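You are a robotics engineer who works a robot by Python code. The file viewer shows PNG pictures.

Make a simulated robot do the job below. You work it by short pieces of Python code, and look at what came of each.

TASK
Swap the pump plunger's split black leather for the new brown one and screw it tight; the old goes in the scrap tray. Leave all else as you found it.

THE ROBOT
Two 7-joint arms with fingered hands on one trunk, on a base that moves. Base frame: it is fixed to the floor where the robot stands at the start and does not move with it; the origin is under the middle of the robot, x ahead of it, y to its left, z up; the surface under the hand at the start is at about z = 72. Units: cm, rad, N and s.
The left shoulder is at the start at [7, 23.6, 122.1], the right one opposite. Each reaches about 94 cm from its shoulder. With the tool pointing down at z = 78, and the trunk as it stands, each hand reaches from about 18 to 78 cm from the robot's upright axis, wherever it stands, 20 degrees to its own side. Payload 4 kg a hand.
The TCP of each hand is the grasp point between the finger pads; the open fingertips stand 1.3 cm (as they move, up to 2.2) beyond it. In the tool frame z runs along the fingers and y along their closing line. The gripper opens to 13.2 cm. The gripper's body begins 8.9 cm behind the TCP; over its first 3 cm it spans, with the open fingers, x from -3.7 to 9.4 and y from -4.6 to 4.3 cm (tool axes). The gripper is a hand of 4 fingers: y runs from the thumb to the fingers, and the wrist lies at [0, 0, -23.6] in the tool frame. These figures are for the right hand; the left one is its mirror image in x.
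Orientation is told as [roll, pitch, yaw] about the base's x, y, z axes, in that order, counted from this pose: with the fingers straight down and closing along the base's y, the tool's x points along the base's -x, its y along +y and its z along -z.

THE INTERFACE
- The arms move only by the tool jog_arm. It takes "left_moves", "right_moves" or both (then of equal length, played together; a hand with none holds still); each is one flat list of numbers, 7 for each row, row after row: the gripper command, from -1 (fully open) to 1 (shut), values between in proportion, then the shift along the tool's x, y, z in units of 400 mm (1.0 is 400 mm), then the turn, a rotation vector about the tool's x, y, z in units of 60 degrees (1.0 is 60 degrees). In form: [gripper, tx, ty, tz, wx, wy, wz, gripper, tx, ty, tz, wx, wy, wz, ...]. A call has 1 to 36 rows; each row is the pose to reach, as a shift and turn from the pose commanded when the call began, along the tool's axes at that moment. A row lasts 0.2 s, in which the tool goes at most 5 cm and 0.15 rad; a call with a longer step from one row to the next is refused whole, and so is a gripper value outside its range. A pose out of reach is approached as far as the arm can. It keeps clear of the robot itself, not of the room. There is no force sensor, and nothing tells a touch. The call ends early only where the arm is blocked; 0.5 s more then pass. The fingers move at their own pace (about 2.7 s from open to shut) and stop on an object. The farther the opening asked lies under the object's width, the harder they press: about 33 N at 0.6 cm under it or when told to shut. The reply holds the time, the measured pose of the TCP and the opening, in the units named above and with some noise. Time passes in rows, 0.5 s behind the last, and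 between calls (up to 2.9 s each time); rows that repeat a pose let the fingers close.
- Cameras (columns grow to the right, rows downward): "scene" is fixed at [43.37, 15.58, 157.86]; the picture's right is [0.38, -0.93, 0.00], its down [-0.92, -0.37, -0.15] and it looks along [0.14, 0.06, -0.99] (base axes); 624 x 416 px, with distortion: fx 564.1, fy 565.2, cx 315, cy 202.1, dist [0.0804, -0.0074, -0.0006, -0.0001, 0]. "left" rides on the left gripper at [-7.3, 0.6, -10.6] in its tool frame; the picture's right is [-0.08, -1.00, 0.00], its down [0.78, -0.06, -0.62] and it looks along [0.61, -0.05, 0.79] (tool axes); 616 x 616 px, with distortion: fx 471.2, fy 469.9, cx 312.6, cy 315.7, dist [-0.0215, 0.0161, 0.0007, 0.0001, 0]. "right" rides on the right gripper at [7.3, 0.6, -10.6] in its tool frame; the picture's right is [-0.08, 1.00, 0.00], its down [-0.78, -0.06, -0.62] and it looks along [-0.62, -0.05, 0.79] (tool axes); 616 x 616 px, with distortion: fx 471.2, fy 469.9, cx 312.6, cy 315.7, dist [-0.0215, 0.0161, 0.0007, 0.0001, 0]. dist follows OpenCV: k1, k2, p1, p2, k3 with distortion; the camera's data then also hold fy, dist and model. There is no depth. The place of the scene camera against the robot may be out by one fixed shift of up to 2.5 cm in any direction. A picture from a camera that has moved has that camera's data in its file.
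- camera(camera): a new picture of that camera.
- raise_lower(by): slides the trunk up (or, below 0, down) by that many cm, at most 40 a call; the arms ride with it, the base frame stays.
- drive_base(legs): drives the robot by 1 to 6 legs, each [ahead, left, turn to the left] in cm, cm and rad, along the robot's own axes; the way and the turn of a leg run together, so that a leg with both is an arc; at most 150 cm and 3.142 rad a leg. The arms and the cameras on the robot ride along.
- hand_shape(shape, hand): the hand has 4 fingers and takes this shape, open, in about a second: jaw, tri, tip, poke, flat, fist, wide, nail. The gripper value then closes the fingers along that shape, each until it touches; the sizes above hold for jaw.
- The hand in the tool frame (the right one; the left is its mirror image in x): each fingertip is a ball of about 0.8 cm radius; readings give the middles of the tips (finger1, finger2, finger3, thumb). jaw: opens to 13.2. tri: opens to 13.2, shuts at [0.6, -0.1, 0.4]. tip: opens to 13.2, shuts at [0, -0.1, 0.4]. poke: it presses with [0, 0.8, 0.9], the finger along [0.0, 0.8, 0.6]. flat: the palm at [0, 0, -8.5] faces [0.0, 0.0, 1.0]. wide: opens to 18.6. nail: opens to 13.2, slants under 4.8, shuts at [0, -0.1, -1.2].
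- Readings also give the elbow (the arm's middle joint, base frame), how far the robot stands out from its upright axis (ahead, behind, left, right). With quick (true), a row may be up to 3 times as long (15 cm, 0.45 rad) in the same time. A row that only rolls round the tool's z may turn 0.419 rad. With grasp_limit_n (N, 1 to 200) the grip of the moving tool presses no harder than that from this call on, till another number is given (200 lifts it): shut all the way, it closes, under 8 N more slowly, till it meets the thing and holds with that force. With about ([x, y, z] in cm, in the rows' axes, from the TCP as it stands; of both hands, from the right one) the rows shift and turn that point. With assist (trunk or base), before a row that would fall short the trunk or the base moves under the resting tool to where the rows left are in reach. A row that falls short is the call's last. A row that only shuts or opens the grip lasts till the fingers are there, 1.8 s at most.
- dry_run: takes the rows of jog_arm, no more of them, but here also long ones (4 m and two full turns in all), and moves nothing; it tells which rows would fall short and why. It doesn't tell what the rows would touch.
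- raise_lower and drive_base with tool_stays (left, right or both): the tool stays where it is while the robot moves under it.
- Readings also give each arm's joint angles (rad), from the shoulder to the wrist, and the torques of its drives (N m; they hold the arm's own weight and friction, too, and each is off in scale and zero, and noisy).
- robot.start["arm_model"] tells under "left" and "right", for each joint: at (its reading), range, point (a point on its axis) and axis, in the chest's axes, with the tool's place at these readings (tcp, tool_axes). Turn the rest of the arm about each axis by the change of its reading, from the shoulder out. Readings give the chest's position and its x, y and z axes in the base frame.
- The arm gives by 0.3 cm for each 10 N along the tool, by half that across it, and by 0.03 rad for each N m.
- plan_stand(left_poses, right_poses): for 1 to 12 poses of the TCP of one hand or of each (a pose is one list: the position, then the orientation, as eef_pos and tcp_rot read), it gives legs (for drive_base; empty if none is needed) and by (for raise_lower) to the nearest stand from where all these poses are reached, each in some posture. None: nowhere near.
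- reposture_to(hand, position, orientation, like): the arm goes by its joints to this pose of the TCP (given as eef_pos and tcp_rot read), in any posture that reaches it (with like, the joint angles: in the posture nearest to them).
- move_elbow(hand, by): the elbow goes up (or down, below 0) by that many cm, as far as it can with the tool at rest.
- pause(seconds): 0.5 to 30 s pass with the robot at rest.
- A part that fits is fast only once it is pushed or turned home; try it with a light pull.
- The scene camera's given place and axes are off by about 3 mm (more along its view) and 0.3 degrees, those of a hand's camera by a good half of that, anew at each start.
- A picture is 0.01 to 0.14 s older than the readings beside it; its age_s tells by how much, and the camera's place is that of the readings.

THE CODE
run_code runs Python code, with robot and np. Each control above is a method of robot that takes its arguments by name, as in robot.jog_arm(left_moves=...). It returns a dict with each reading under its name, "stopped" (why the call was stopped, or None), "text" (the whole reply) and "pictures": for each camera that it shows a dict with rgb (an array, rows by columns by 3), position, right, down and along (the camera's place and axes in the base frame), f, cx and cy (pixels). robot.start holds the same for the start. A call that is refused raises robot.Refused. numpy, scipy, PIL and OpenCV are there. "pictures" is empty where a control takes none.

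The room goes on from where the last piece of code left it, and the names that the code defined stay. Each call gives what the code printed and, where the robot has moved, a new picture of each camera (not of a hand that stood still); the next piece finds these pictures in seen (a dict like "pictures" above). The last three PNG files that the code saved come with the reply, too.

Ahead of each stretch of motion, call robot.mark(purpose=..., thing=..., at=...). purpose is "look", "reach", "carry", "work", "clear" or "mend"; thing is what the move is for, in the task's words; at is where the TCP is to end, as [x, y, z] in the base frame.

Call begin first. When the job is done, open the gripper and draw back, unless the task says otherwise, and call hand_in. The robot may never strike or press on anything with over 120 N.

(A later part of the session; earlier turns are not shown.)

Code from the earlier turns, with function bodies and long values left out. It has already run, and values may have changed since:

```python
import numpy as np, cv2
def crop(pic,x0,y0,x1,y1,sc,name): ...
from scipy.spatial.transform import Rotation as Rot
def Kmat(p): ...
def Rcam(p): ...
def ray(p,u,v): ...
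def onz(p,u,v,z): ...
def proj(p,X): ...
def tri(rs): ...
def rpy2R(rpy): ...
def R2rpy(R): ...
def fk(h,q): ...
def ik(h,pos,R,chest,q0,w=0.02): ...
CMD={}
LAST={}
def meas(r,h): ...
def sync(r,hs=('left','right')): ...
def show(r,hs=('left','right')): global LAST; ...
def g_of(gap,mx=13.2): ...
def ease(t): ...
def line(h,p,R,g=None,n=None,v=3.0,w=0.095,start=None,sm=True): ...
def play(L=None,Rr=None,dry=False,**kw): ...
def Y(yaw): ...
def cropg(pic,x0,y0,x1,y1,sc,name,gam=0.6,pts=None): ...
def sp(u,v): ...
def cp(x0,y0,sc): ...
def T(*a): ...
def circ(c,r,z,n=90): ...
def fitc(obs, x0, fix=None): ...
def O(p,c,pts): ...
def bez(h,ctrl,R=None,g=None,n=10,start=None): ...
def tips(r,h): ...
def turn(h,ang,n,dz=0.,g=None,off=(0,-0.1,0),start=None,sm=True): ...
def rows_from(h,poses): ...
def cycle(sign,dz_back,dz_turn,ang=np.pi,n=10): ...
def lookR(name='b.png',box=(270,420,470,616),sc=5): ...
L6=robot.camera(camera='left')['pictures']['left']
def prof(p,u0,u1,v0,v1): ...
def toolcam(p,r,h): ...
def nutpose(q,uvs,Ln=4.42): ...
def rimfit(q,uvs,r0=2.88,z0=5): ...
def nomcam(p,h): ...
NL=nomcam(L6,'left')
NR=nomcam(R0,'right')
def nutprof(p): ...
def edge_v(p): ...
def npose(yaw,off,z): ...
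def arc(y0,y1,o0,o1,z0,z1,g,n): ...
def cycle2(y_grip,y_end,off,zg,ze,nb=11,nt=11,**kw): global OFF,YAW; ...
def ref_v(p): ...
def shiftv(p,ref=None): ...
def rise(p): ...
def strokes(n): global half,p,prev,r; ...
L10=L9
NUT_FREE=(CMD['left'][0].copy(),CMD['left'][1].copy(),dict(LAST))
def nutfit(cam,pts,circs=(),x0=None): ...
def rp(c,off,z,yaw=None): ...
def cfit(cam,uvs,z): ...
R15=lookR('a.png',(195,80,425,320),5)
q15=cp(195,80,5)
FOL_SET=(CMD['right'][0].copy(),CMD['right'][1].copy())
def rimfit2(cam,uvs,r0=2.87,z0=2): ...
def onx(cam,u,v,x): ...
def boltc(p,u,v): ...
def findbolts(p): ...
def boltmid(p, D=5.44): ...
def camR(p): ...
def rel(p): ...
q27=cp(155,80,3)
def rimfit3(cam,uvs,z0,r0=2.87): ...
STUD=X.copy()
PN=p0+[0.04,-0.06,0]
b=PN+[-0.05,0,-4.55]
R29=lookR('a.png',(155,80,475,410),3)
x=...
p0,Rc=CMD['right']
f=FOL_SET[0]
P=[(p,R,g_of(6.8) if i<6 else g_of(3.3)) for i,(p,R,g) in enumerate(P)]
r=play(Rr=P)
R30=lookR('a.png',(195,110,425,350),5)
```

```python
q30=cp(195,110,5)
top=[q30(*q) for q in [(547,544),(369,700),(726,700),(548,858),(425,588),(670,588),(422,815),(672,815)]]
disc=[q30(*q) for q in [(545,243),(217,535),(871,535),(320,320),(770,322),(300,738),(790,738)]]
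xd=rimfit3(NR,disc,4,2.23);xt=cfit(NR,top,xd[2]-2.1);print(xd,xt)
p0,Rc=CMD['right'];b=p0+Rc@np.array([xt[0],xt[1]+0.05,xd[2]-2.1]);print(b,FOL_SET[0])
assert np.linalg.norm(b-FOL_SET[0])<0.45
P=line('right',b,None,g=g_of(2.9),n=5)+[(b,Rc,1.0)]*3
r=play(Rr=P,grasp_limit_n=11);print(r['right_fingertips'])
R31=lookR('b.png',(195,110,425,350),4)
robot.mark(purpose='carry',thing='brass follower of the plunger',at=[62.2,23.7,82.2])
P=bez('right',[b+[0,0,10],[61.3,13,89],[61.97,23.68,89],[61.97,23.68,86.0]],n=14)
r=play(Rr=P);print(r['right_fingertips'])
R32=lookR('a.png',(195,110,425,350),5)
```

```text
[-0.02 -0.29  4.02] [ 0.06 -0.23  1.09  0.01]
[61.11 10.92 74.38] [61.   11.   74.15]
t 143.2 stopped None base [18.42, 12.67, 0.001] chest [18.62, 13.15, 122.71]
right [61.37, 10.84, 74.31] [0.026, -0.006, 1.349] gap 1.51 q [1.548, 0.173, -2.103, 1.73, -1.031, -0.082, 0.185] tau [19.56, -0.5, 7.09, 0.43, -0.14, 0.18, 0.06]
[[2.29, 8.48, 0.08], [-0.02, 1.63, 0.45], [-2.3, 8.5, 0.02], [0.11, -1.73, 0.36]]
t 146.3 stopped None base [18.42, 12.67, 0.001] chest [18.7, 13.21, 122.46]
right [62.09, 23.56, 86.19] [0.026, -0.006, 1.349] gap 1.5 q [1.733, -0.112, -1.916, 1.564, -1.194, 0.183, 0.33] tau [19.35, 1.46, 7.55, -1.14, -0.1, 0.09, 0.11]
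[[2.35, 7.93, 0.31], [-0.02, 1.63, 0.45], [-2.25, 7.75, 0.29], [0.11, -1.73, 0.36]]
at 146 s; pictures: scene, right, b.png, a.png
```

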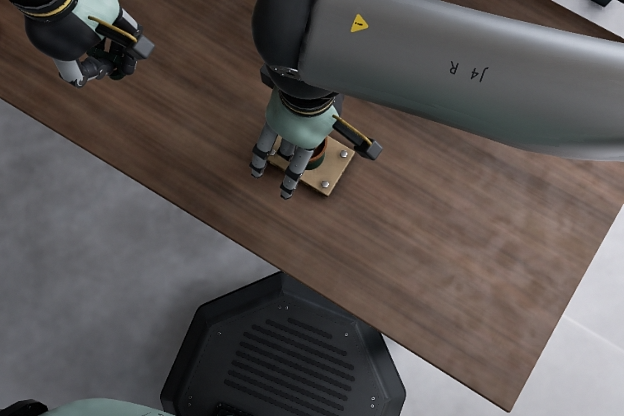

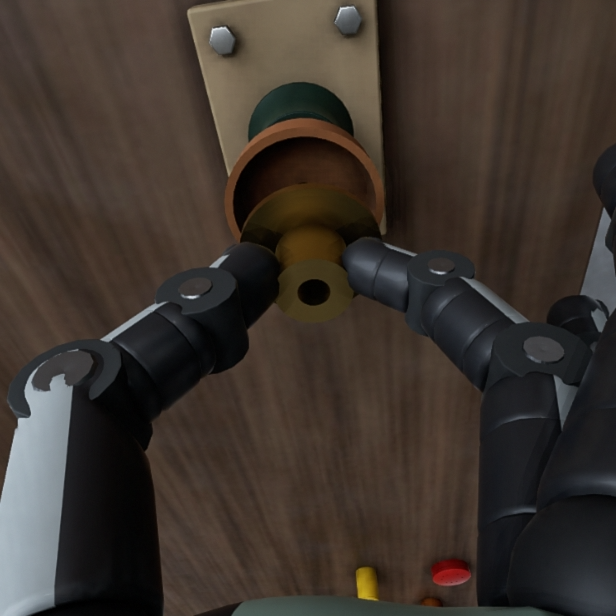

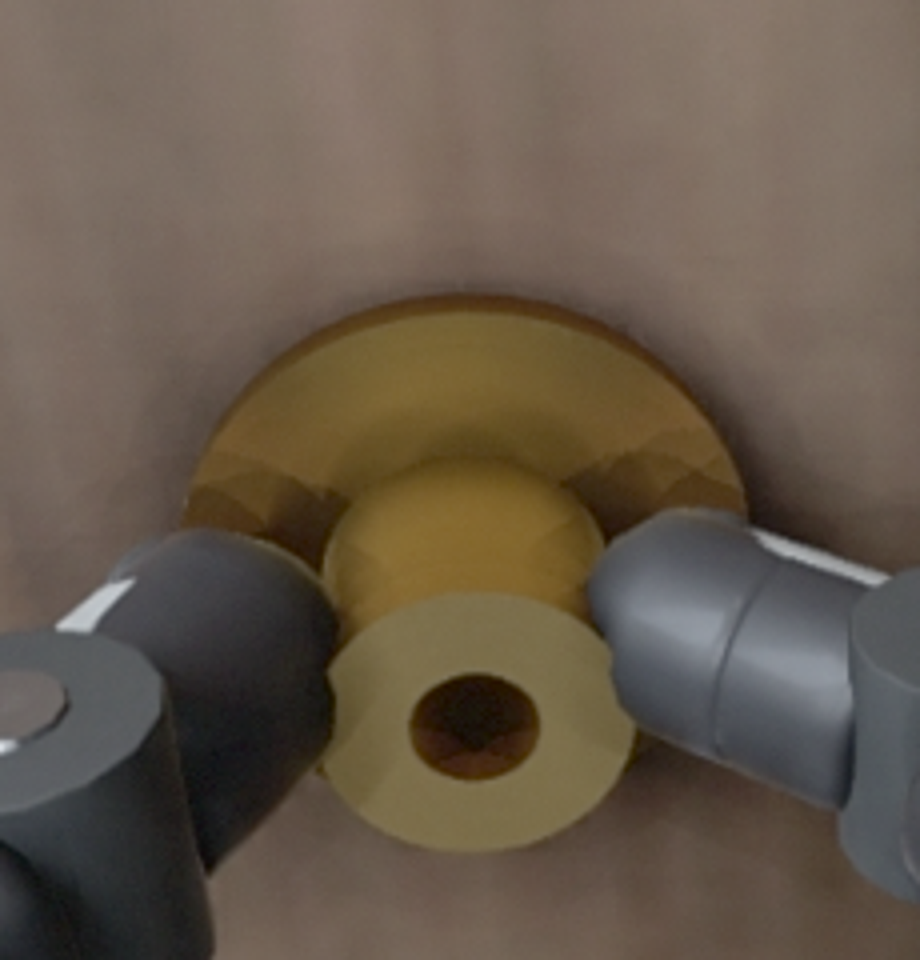

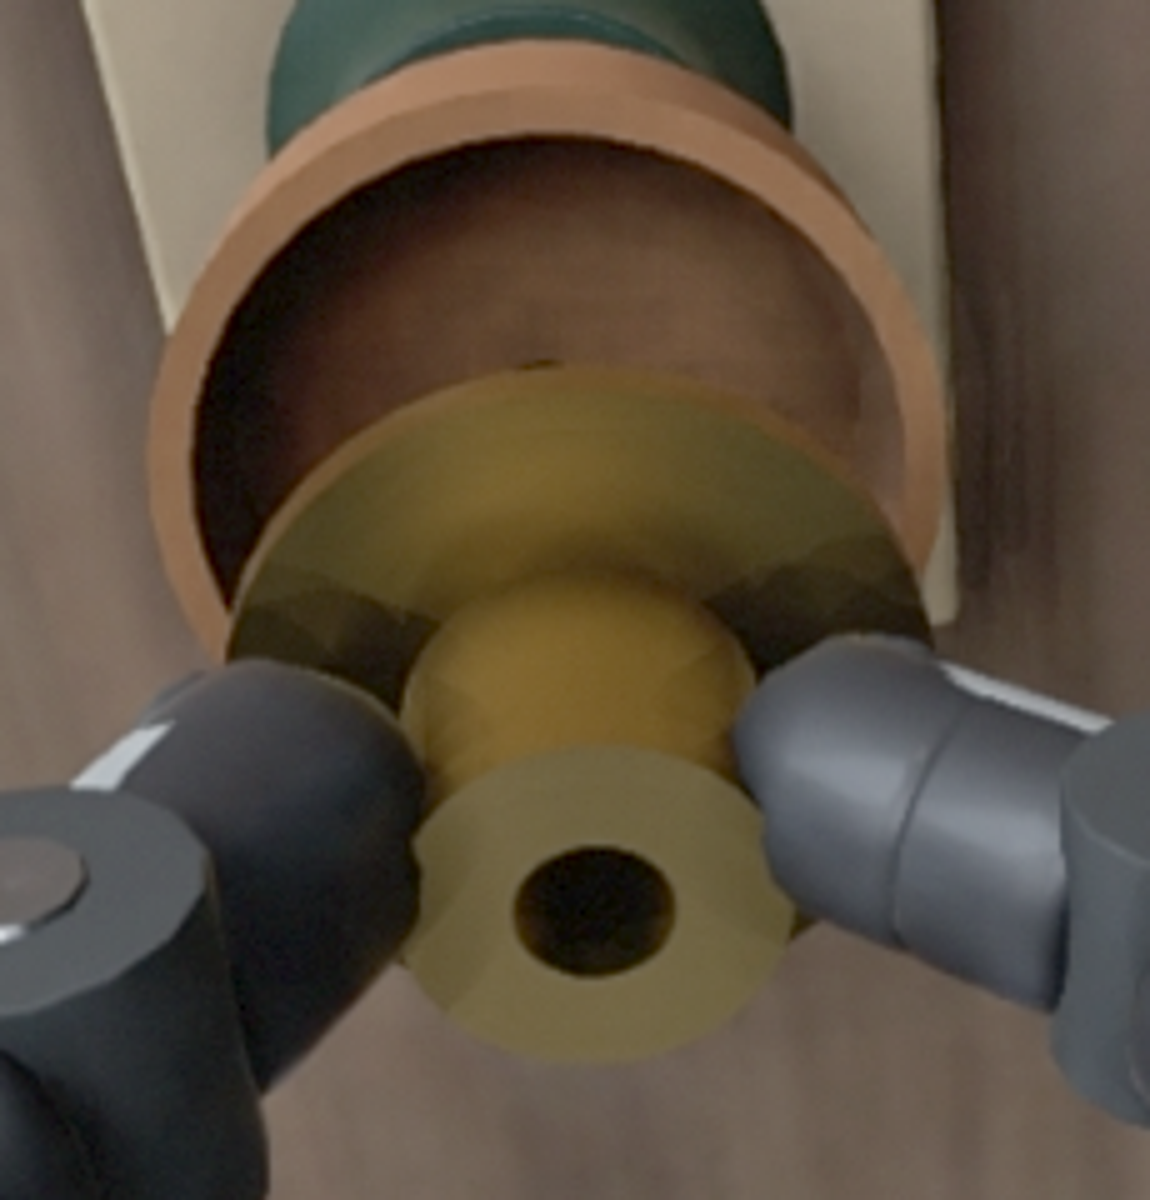

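```python
xd=rimfit3(R30,disc,72.3,2.23)
for hb in (2.0,2.1,2.2,2.3): print(hb,xd,cfit(R30,top,xd[2]+hb))
top32=[q30(*q) for q in [(597,744),(597,1066),(455,795),(740,795),(455,1020),(738,1020),(795,935),(402,950)]]
hole32=[q30(*q) for q in [(595,845),(595,979),(513,912),(677,912)]]
disc32=[q30(*q) for q in [(585,390),(400,425),(760,428),(280,525),(880,530),(228,655),(933,640)]]
C=rel(R32)
for zt in (12.5,12.6,12.7,12.8): print(zt,cfit(C,top32,zt),cfit(C,hole32,zt),cfit(C,disc32,zt-2.2))
print(C['position'],C['position']-camR(R32)@NR['position'],STUD)
print(rimfit3(C,[q30(*q) for q in [(550,84),(147,470),(946,455),(265,205),(830,200),(225,655),(925,585)]],7.4))
```

```text
2.0 [61.31 11.   72.49] [61.31 10.97  1.1   0.01]
2.1 [61.31 11.   72.49] [61.29 10.91  1.09  0.01]
2.2 [61.31 11.   72.49] [61.28 10.86  1.09  0.01]
2.3 [61.31 11.   72.49] [61.26 10.8   1.08  0.01]
12.5 [0.56 4.98 1.11 0.02] [0.57 4.97 0.46 0.  ] [0.63 5.04 2.26 0.03]
12.6 [0.54 4.91 1.1  0.02] [0.55 4.9  0.45 0.  ] [0.61 4.98 2.24 0.03]
12.7 [0.52 4.84 1.09 0.02] [0.54 4.83 0.45 0.  ] [0.6  4.92 2.23 0.03]
12.8 [0.51 4.77 1.08 0.02] [0.52 4.76 0.45 0.  ] [0.58 4.87 2.21 0.03]
[-1.34 -2.43 23.25] [ 0.55  4.69 12.68] [0.75 4.74 9.4 ]
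[0.69 4.8  7.37]
at 146 s; pictures: none, as the robot has not moved
```

```python
p0,Rc=CMD['right'];PF=p0+[0.16,-0.08,0]
P=bez('right',[PF+[0,0,-0.1],PF+[0,0,-0.6],PF+[0,0,-1.6]],n=7)
r=play(Rr=P);print(r['right_fingertips'])
R33=lookR('a.png',(195,110,425,350),5)
print(rel(R33)['position']-camR(R33)@NR['position'])
```

```text
t 148.0 stopped None base [18.42, 12.67, 0.001] chest [18.69, 13.21, 122.46]
right [62.29, 23.56, 84.57] [0.026, -0.006, 1.349] gap 1.5 q [1.705, -0.117, -1.939, 1.543, -1.175, 0.162, 0.316] tau [19.2, 0.75, 7.5, -0.9, -0.07, 0.02, 0.08]
[[2.35, 7.93, 0.31], [-0.02, 1.63, 0.45], [-2.25, 7.75, 0.29], [0.11, -1.73, 0.36]]
[ 0.72  4.57 10.99]
at 148 s; pictures: scene, right, a.png
```

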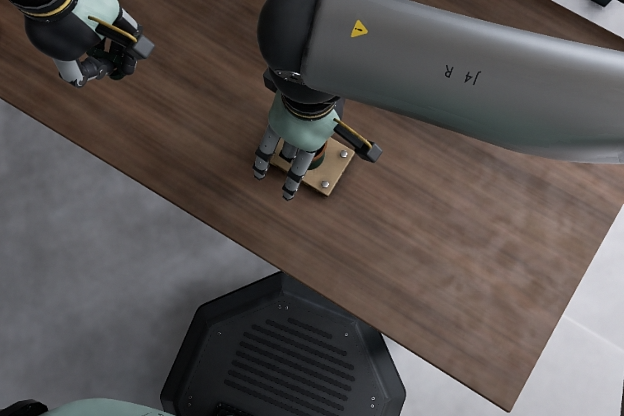

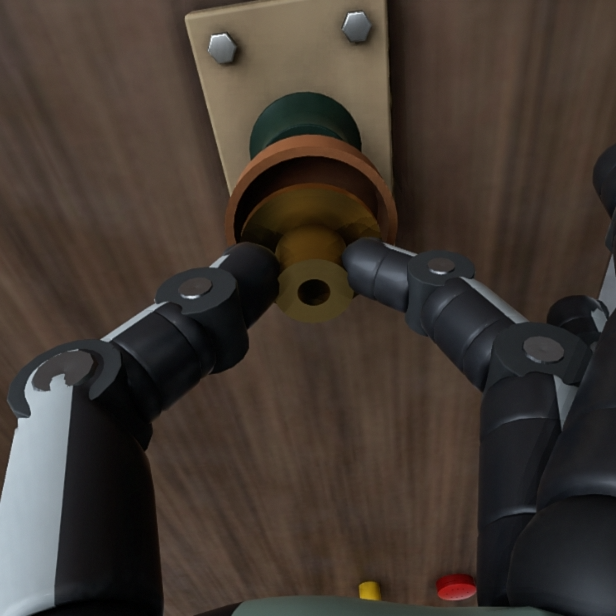

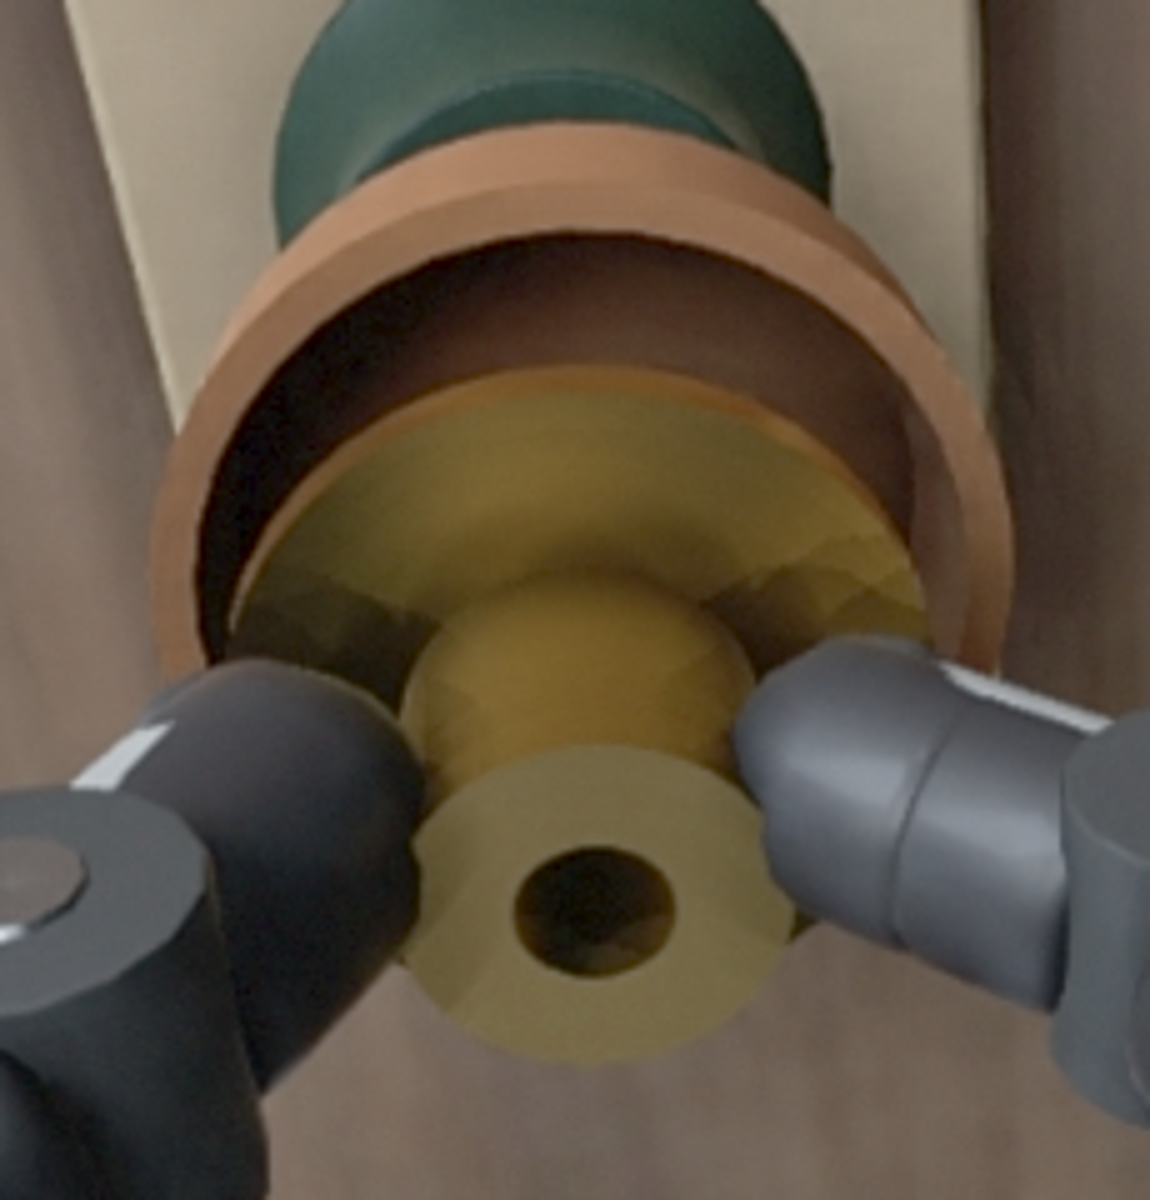

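```python
p0,Rc=CMD['right'];b=p0+[0,0.02,-2.3]
P=line('right',b,None,n=7)
P+=[(b+[0,0,0.1],Rc,g_of(2.9)),(b+[0,0,0.3],Rc,g_of(2.9)),(b+[0,0,0.5],Rc,g_of(2.9))]
r=play(Rr=P);print(r['right_fingertips'])
R34=lookR('a.png',(195,110,425,350),5)
print(rel(R34)['position']-camR(R34)@NR['position'])
```

```text
t 151.5 stopped None base [18.42, 12.67, 0.001] chest [18.65, 13.2, 122.46]
right [62.26, 23.43, 82.59] [0.028, -0.005, 1.352] gap 2.52 q [1.67, -0.126, -1.962, 1.522, -1.157, 0.14, 0.304] tau [20.67, 1.18, 7.28, -1.58, -0.12, -0.29, 0.08]
[[2.23, 9.43, -0.47], [0.0, 1.44, 0.36], [-2.33, 9.58, -0.68], [0.01, -1.93, 0.24]]
[0.65 4.58 9.1 ]
at 151 s; pictures: scene, right, a.png
```

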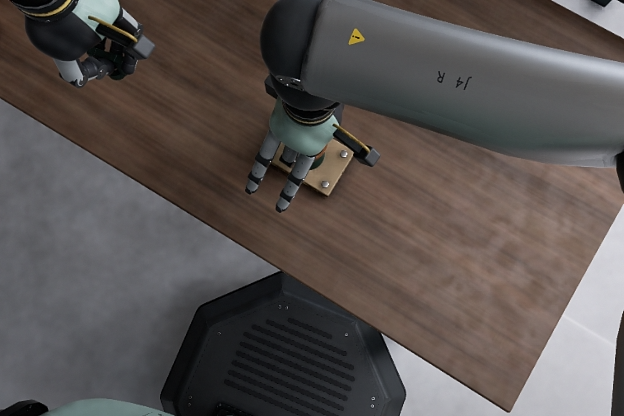

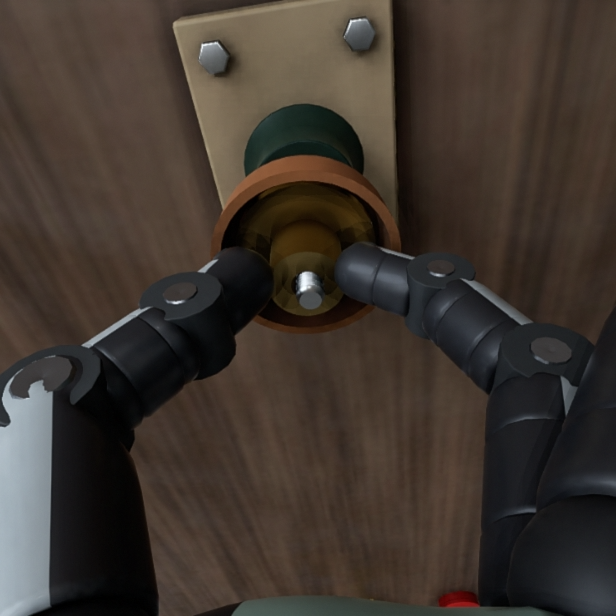

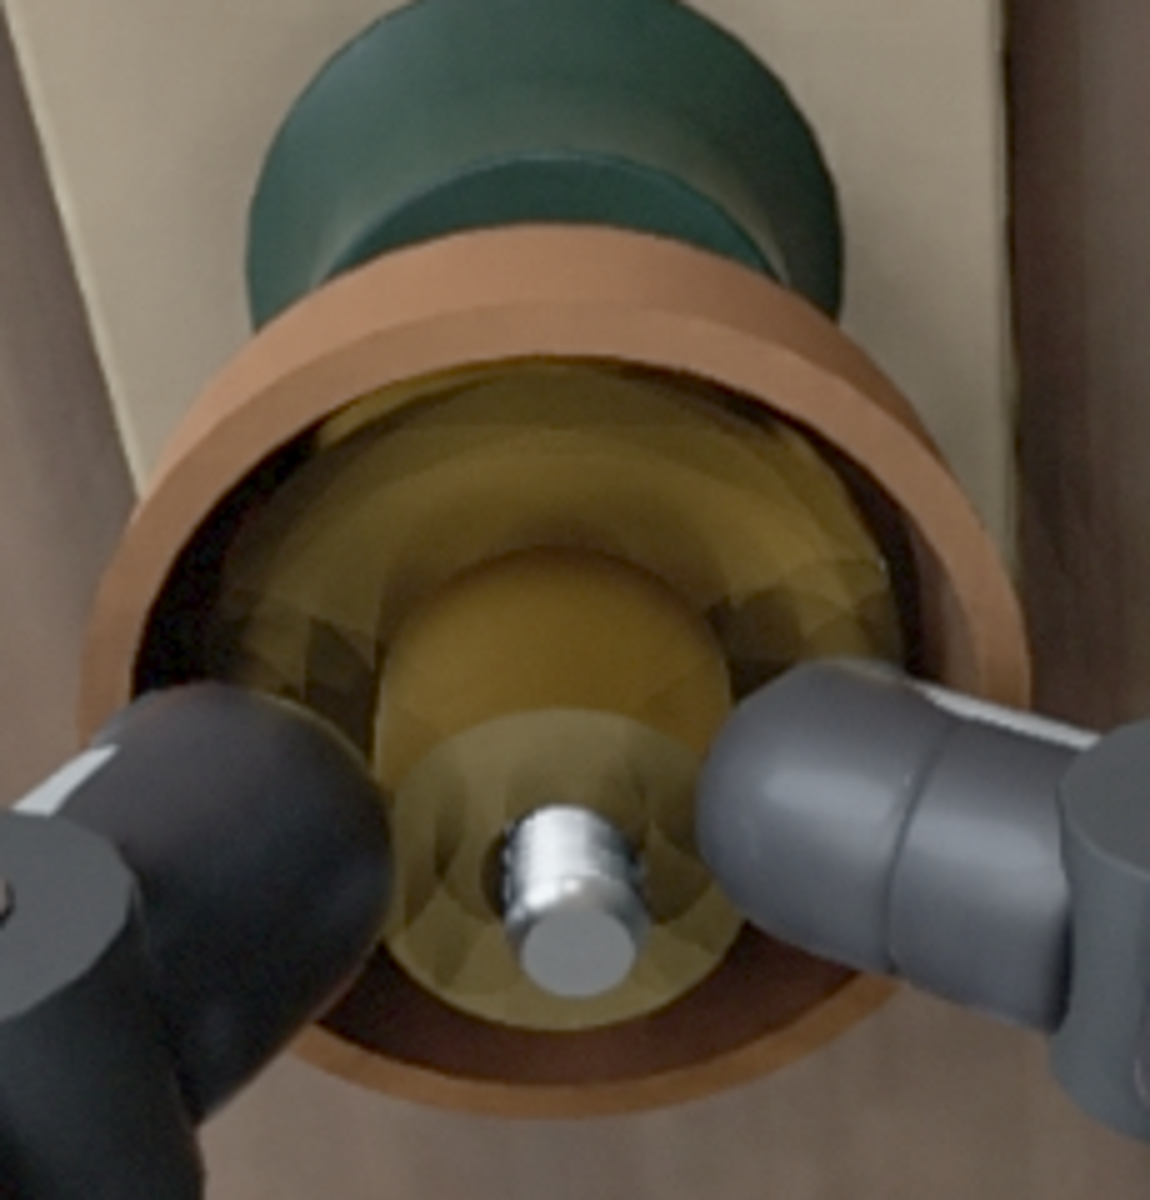

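```python
C=rel(R34)
rim34=[q30(*q) for q in [(560,300),(78,700),(1029,690),(560,1117),(215,425),(905,440),(320,1060),(860,1020)]]
print('rim',rimfit3(C,rim34,7.4))
top34=[q30(*q) for q in [(565,707),(565,1030),(420,762),(700,752),(400,965),(730,945)]]
for z in (8.6,8.8,9.0): print(z,cfit(C,top34,z))
print('stud',onz(C,*q30(578,950),9.4))
print('before: top',[cfit(rel(R15),[q15(*q) for q in [(595,719),(411,880),(777,880),(595,1038),(465,765),(725,765),(470,998),(722,998)]],z) for z in (8.5,8.6,8.7)])
R35=lookR('a.png',(195,110,425,350),5)
r=robot.camera(camera='scene');cropg(r['pictures']['scene'],230,100,400,230,6,'b.png')
```

```text
rim [0.84 4.75 7.34]
8.6 [0.84 4.77 1.11 0.02]
8.8 [0.8  4.64 1.09 0.02]
9.0 [0.76 4.5  1.07 0.02]
stud [0.74 4.72 9.4 ]
before: top [array([0.67, 4.79, 1.13, 0.02]), array([0.66, 4.73, 1.12, 0.02]), array([0.64, 4.67, 1.11, 0.02])]
at 151 s; pictures: a.png, b.png
```

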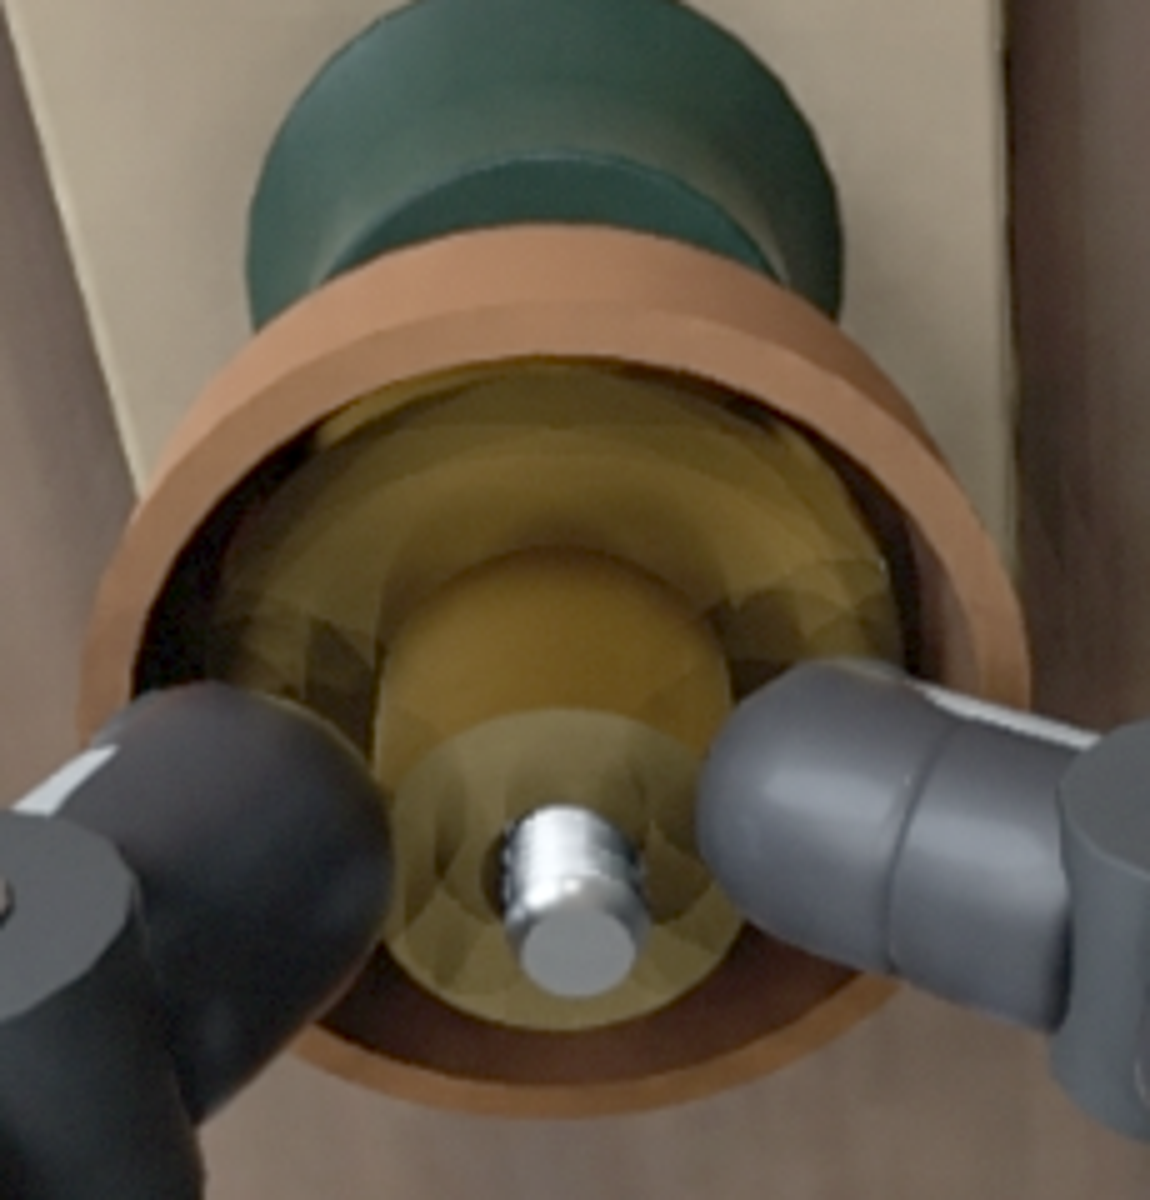

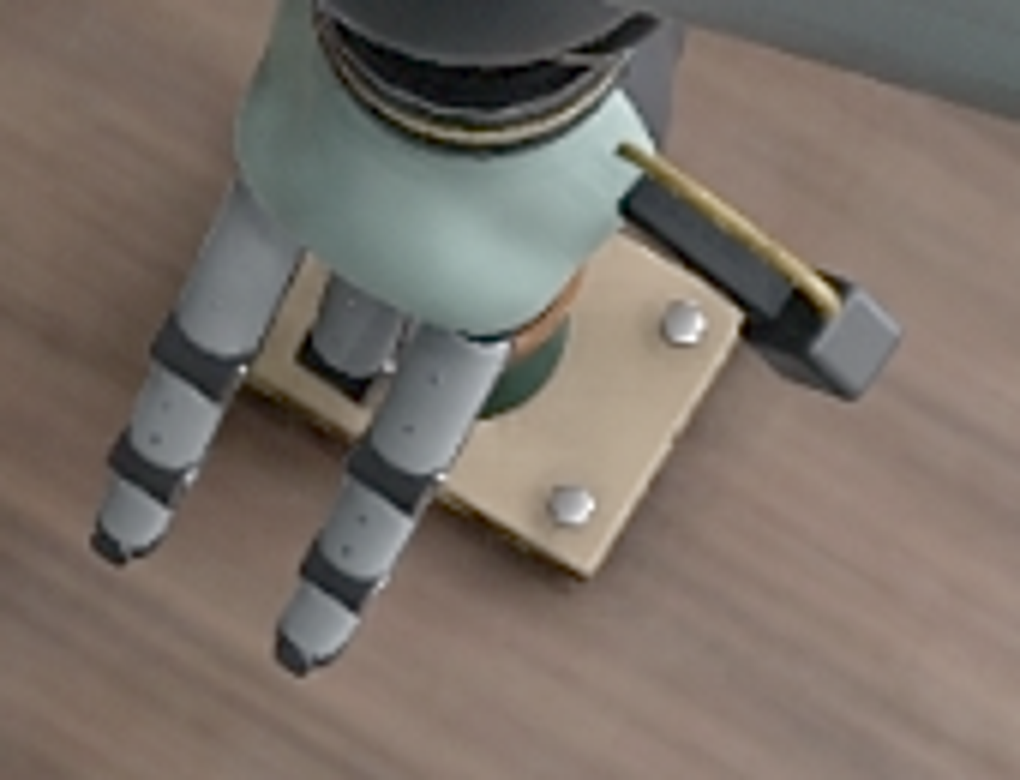

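```python
robot.mark(purpose='clear',thing='brass follower of the plunger',at=[59,1,91])
p0,Rc=CMD['right']
r=play(Rr=[(p0,Rc,g_of(5.0))],grasp_limit_n=200);print(r['right_fingertips'])
if r['right_fingertips'][1][1]>2.5 and r['right_fingertips'][3][1]<-2.5:
    r=play(Rr=bez('right',[p0+[0,0,7],[60,10,91],[59,1,91]],Y(1.35),g=-1,n=12))
R36=lookR('b.png',(280,400,460,580),5)
L12=robot.camera(camera='left')['pictures']['left'];cropg(L12,250,180,400,380,6,'a.png',gam=0.45);print(r['left_fingertips'])
```

```text
t 152.4 stopped None base [18.42, 12.67, 0.001] chest [18.69, 13.21, 122.46]
right [62.22, 23.59, 82.76] [0.026, -0.004, 1.35] gap 4.92 q [1.672, -0.127, -1.962, 1.52, -1.157, 0.14, 0.304] tau [18.92, -0.05, 7.16, -1.13, -0.22, 0.19, 0.09]
[[2.25, 10.27, -1.24], [-0.04, 3.31, 0.46], [-2.31, 10.16, -1.17], [-0.04, -3.41, 0.37]]
t 155.1 stopped None base [18.41, 12.67, 0.001] chest [18.51, 13.1, 122.46]
right [59.21, 0.9, 91.07] [0.003, -0.004, 1.35] gap 13.16 q [1.887, 0.55, -1.943, 2.199, -1.246, 0.099, 0.265] tau [17.4, -1.53, 6.37, -0.91, -0.24, 0.17, 0.1]
[[-2.29, 0.29, 0.3], [-0.04, 1.14, 0.47], [2.31, 0.54, 0.51], [-0.03, -1.03, 0.27]]
at 155 s; pictures: scene, right, b.png, a.png
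```

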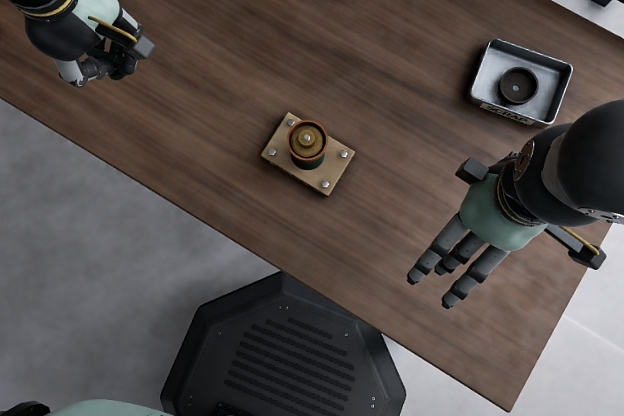

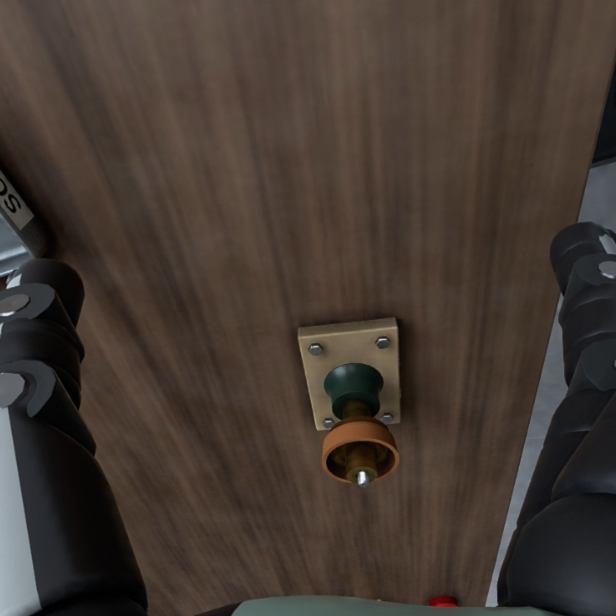

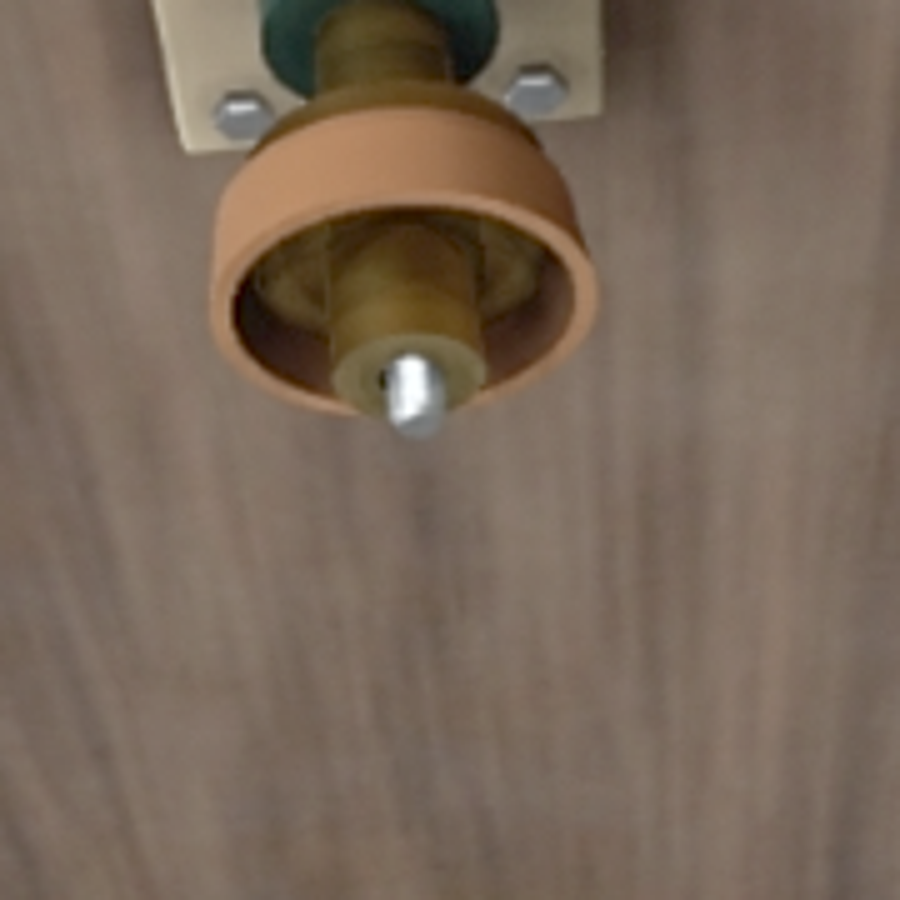

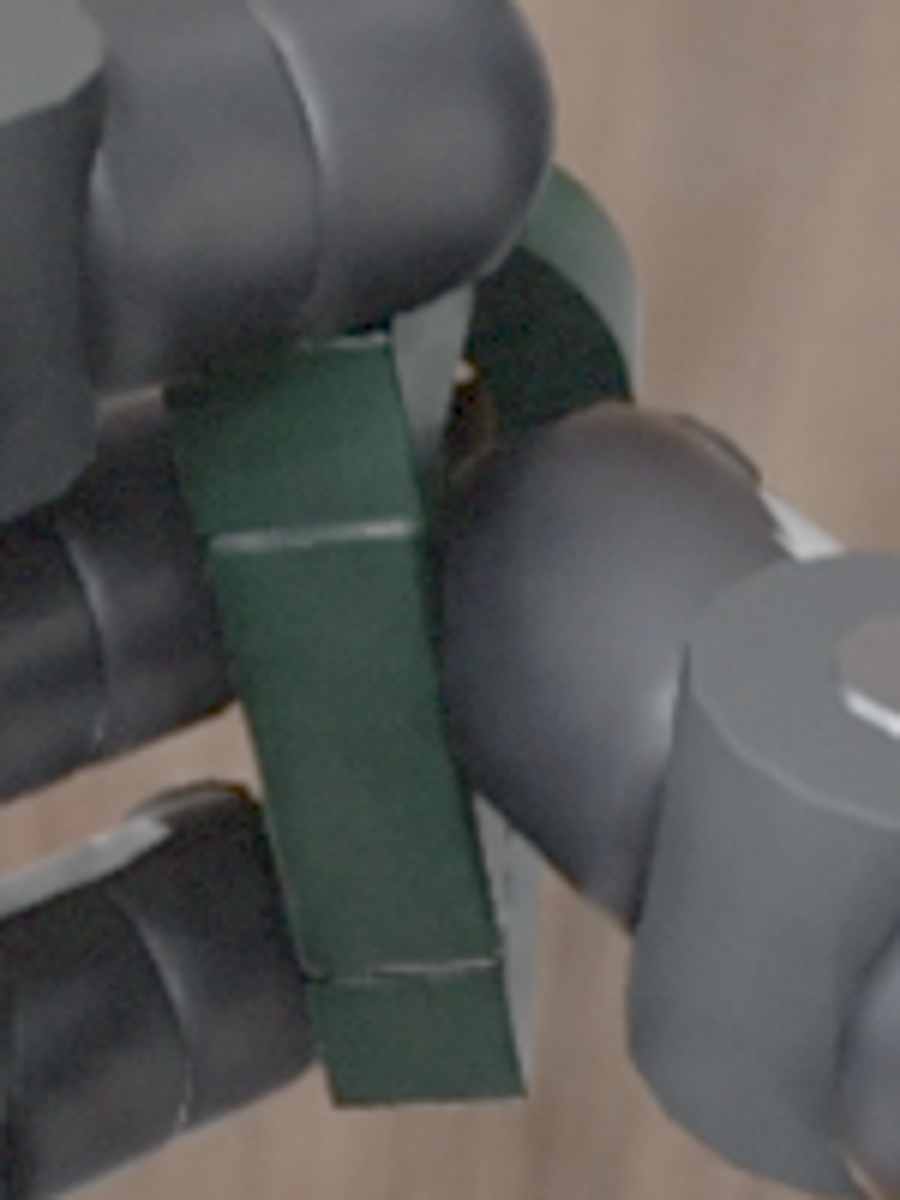

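```python
l12=cp(250,180,6)
pts=[((2.21,.5,0),l12(332,1106)),((2.21,-.5,0),l12(526,1097)),((1.26,.5,0),l12(303,977)),((1.26,-.5,0),l12(502,962)),((-1.26,.5,0),l12(208,545)),((-1.26,-.5,0),l12(420,527)),((-2.21,-.5,0),l12(391,339))]
cs=[((1.22,3.0),l12(*q)) for q in [(520,245),(580,290),(615,345),(630,395)]]+[((1.22,4.1),l12(*q)) for q in [(558,167),(600,200),(628,250)]]
x,e=nutfit(NL,pts,cs,x0=[.56,.2,-.16,.15,0,-.23]);print(x,e);Rn=Rot.from_rotvec(x[3:]).as_matrix();NUTB=x[:3]+Rn@[0,0,4.1];print(Rn,np.degrees(np.arccos(Rn[2,2])),NUTB)
NUTX=x.copy()
print(CMD['left'][0],R2rpy(CMD['left'][1]),LAST['left_eef_pos'],LAST['left_tcp_rot'],NUT_FREE[0],NUT_FREE[2]['left_eef_pos'])
```

```text
[ 0.52  0.07 -0.2   0.09 -0.03 -0.23] [ 0.1  0.2  0.1  0.1 -0.4 -0.9  0.  -0.4 -1.4  0.6  1.   0.4  0.2 -0.3  0.2  0.   0.6  0.8  0.1  0.7  0.3]
[[ 0.97  0.23 -0.04]
 [-0.23  0.97 -0.09]
 [ 0.02  0.09  1.  ]] 5.449175381487475 [ 0.37 -0.29  3.88]
[60. 48. 92.] [ 0.    0.   -1.73] [60.13, 48.04, 92.05] [-0.002, 0.0, -1.732] [62.38 23.43 86.9 ] [62.4, 23.33, 86.94]
at 155 s; pictures: none, as the robot has not moved
```

```python
def upright(Rtool,axis_tool):
    a=Rtool@axis_tool;b=np.array([0,0,-1.]);v=np.cross(a,b);ang=np.arctan2(np.linalg.norm(v),a@b)
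    return Rot.from_rotvec(v/np.linalg.norm(v)*ang).as_matrix()@Rtool
RU=upright(Y(1.41+np.pi),Rn[:,2])
tgt=np.array([62.32,23.83,84.1])-RU@NUTB;print(tgt,R2rpy(RU))
robot.mark(purpose='carry',thing='nut of the pump plunger',at=[float(v) for v in tgt-[0,0,1.3]])
P=bez('left',[[tgt[0],tgt[1]+2,93],tgt+[0,0,3],tgt],RU,n=13)
play(P,dry=True)
r=play(P);print(r['left_fingertips'])
R37=lookR('b.png',(290,420,450,600),6)
L13=robot.camera(camera='left')['pictures']['left'];cropg(L13,200,0,440,380,3,'a.png',gam=0.5)
```

```text
[62.18 23.33 87.97] [ 0.09  0.04 -1.73]
every row is in reach
left fingertips at the last pose, as now bent (base frame): [[62.2, 21.1, 87.6], [63.4, 23.2, 87.5], [63.2, 25.6, 87.6], [61.3, 23.5, 87.6]]
t 158.7 stopped None base [18.42, 12.67, 0.001] chest [18.59, 13.06, 122.34]
left [62.31, 23.24, 87.98] [0.088, 0.033, -1.733] gap 0.35 q [1.782, 0.463, -1.923, 2.105, -1.278, -0.063, 3.021] tau [19.15, -0.65, 6.93, -0.32, -0.3, -0.11, -0.08]
[[-2.28, 0.18, 0.42], [-0.04, 1.14, 0.47], [2.29, 0.65, 0.37], [-0.03, -1.03, 0.27]]
at 159 s; pictures: scene, left, b.png, a.png
```

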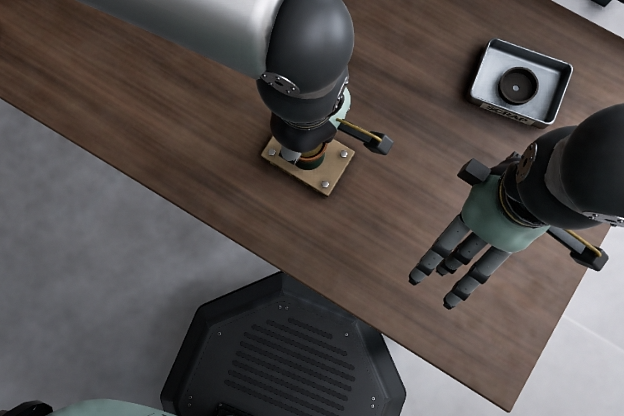

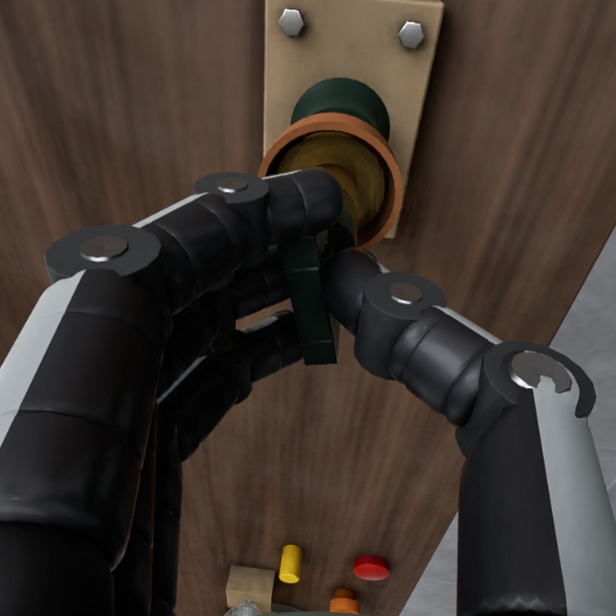

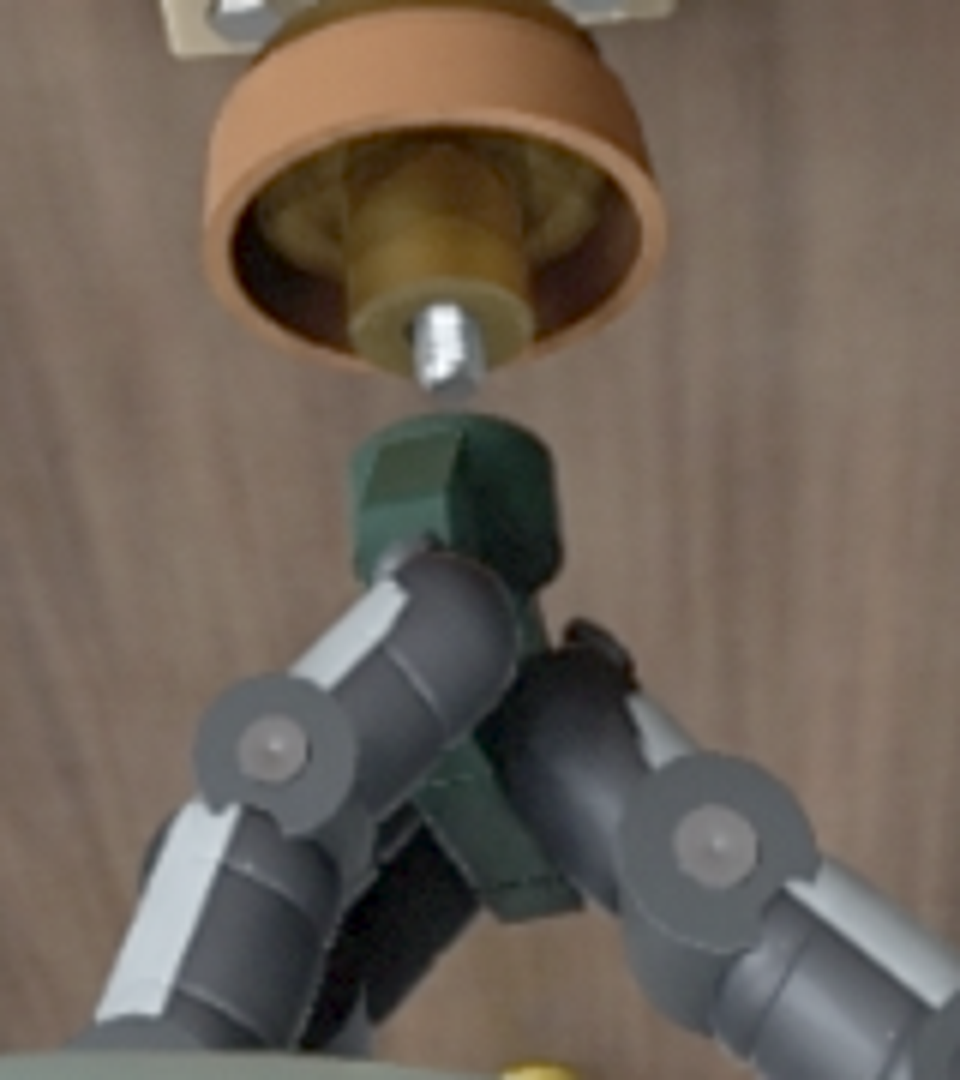

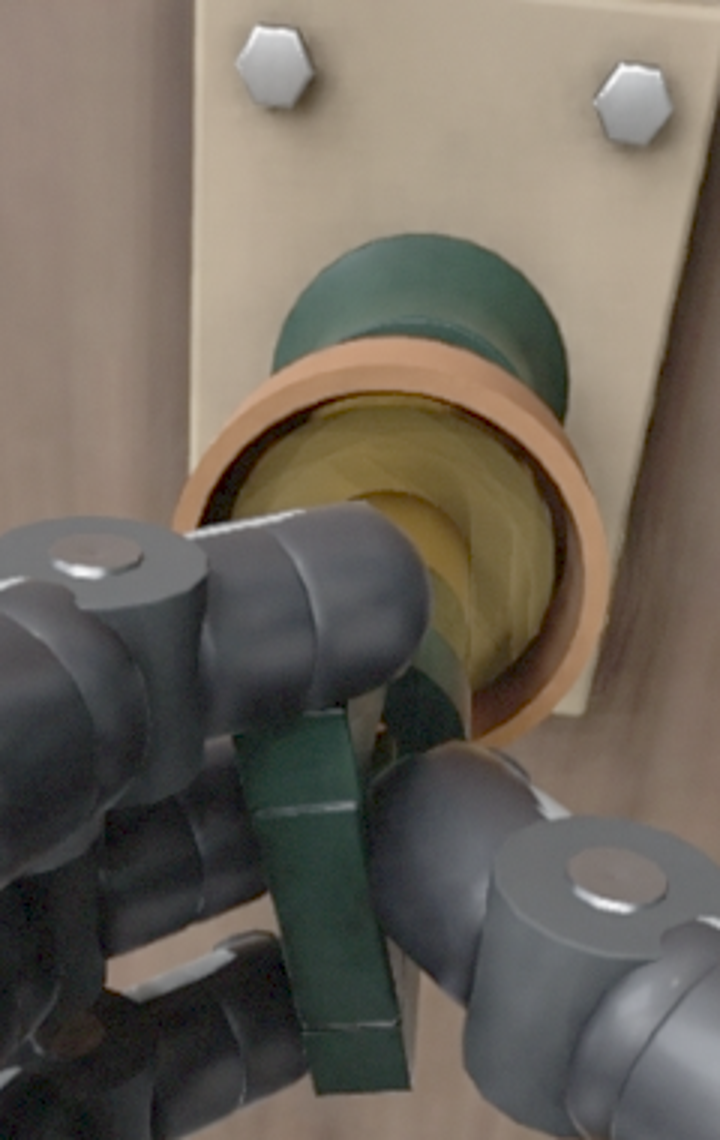

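```python
def findbolts(p):
    a=cv2.GaussianBlur(p['rgb'][:90,180:450].astype(np.float32),(0,0),2)
    m=((a[...,2]/(a[...,0]+1))>0.97)&(a[...,2]>70)
    n,lab,stt,cen=cv2.connectedComponentsWithStats(m.astype(np.uint8));ii=1+np.argsort(-stt[1:,4])[:2]
    cs=sorted([cen[i]+[180,0] for i in ii],key=lambda c:c[0]);return [boltc(p,*c) for c in cs]
CL=rel(L13);print(findbolts(L13),CL['position'],CL['position']-Rcam(L13)@Rcam(NL).T@NL['position'])
CLf=rel(L10);print('free',findbolts(L10),CLf['position']-Rcam(L10)@Rcam(NL).T@NL['position'])
CL9=rel(L6);print('L6',CL9['position']-Rcam(L6)@Rcam(NL).T@NL['position'])
Bm=[onz(rel(R32),*b,0) for b in findbolts(R32)];print(Bm,[onz(CL,*b,0) for b in findbolts(L13)])
l13=cp(200,0,3)
print('cup from left',rimfit3(CL,[l13(*q) for q in [(400,359),(173,525),(606,575),(505,745),(250,405),(560,455),(585,665)]],7.4))
cropg(R37,290,310,410,440,8,'a.png');cropg(R37,330,470,410,585,10,'b.png',gam=0.45);cropg(L13,270,200,370,375,7,'c.png',gam=0.4)
```

```text
[array([290.83,  20.45]), array([410.72,  33.49])] [-0.82 -3.29 24.65] [ 0.76  4.19 14.28]
free [array([263.65,  26.44]), array([386.82,  38.4 ])] [ 0.94  4.42 13.29]
L6 [ 0.77  4.85 12.79]
[array([ 2.68, -0.44,  0.  ]), array([-2.68,  0.44,  0.  ])] [array([ 2.68, -0.45,  0.  ]), array([-2.68,  0.45,  0.  ])]
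cup from left [0.87 4.71 7.41]
at 159 s; pictures: a.png, b.png, c.png
```

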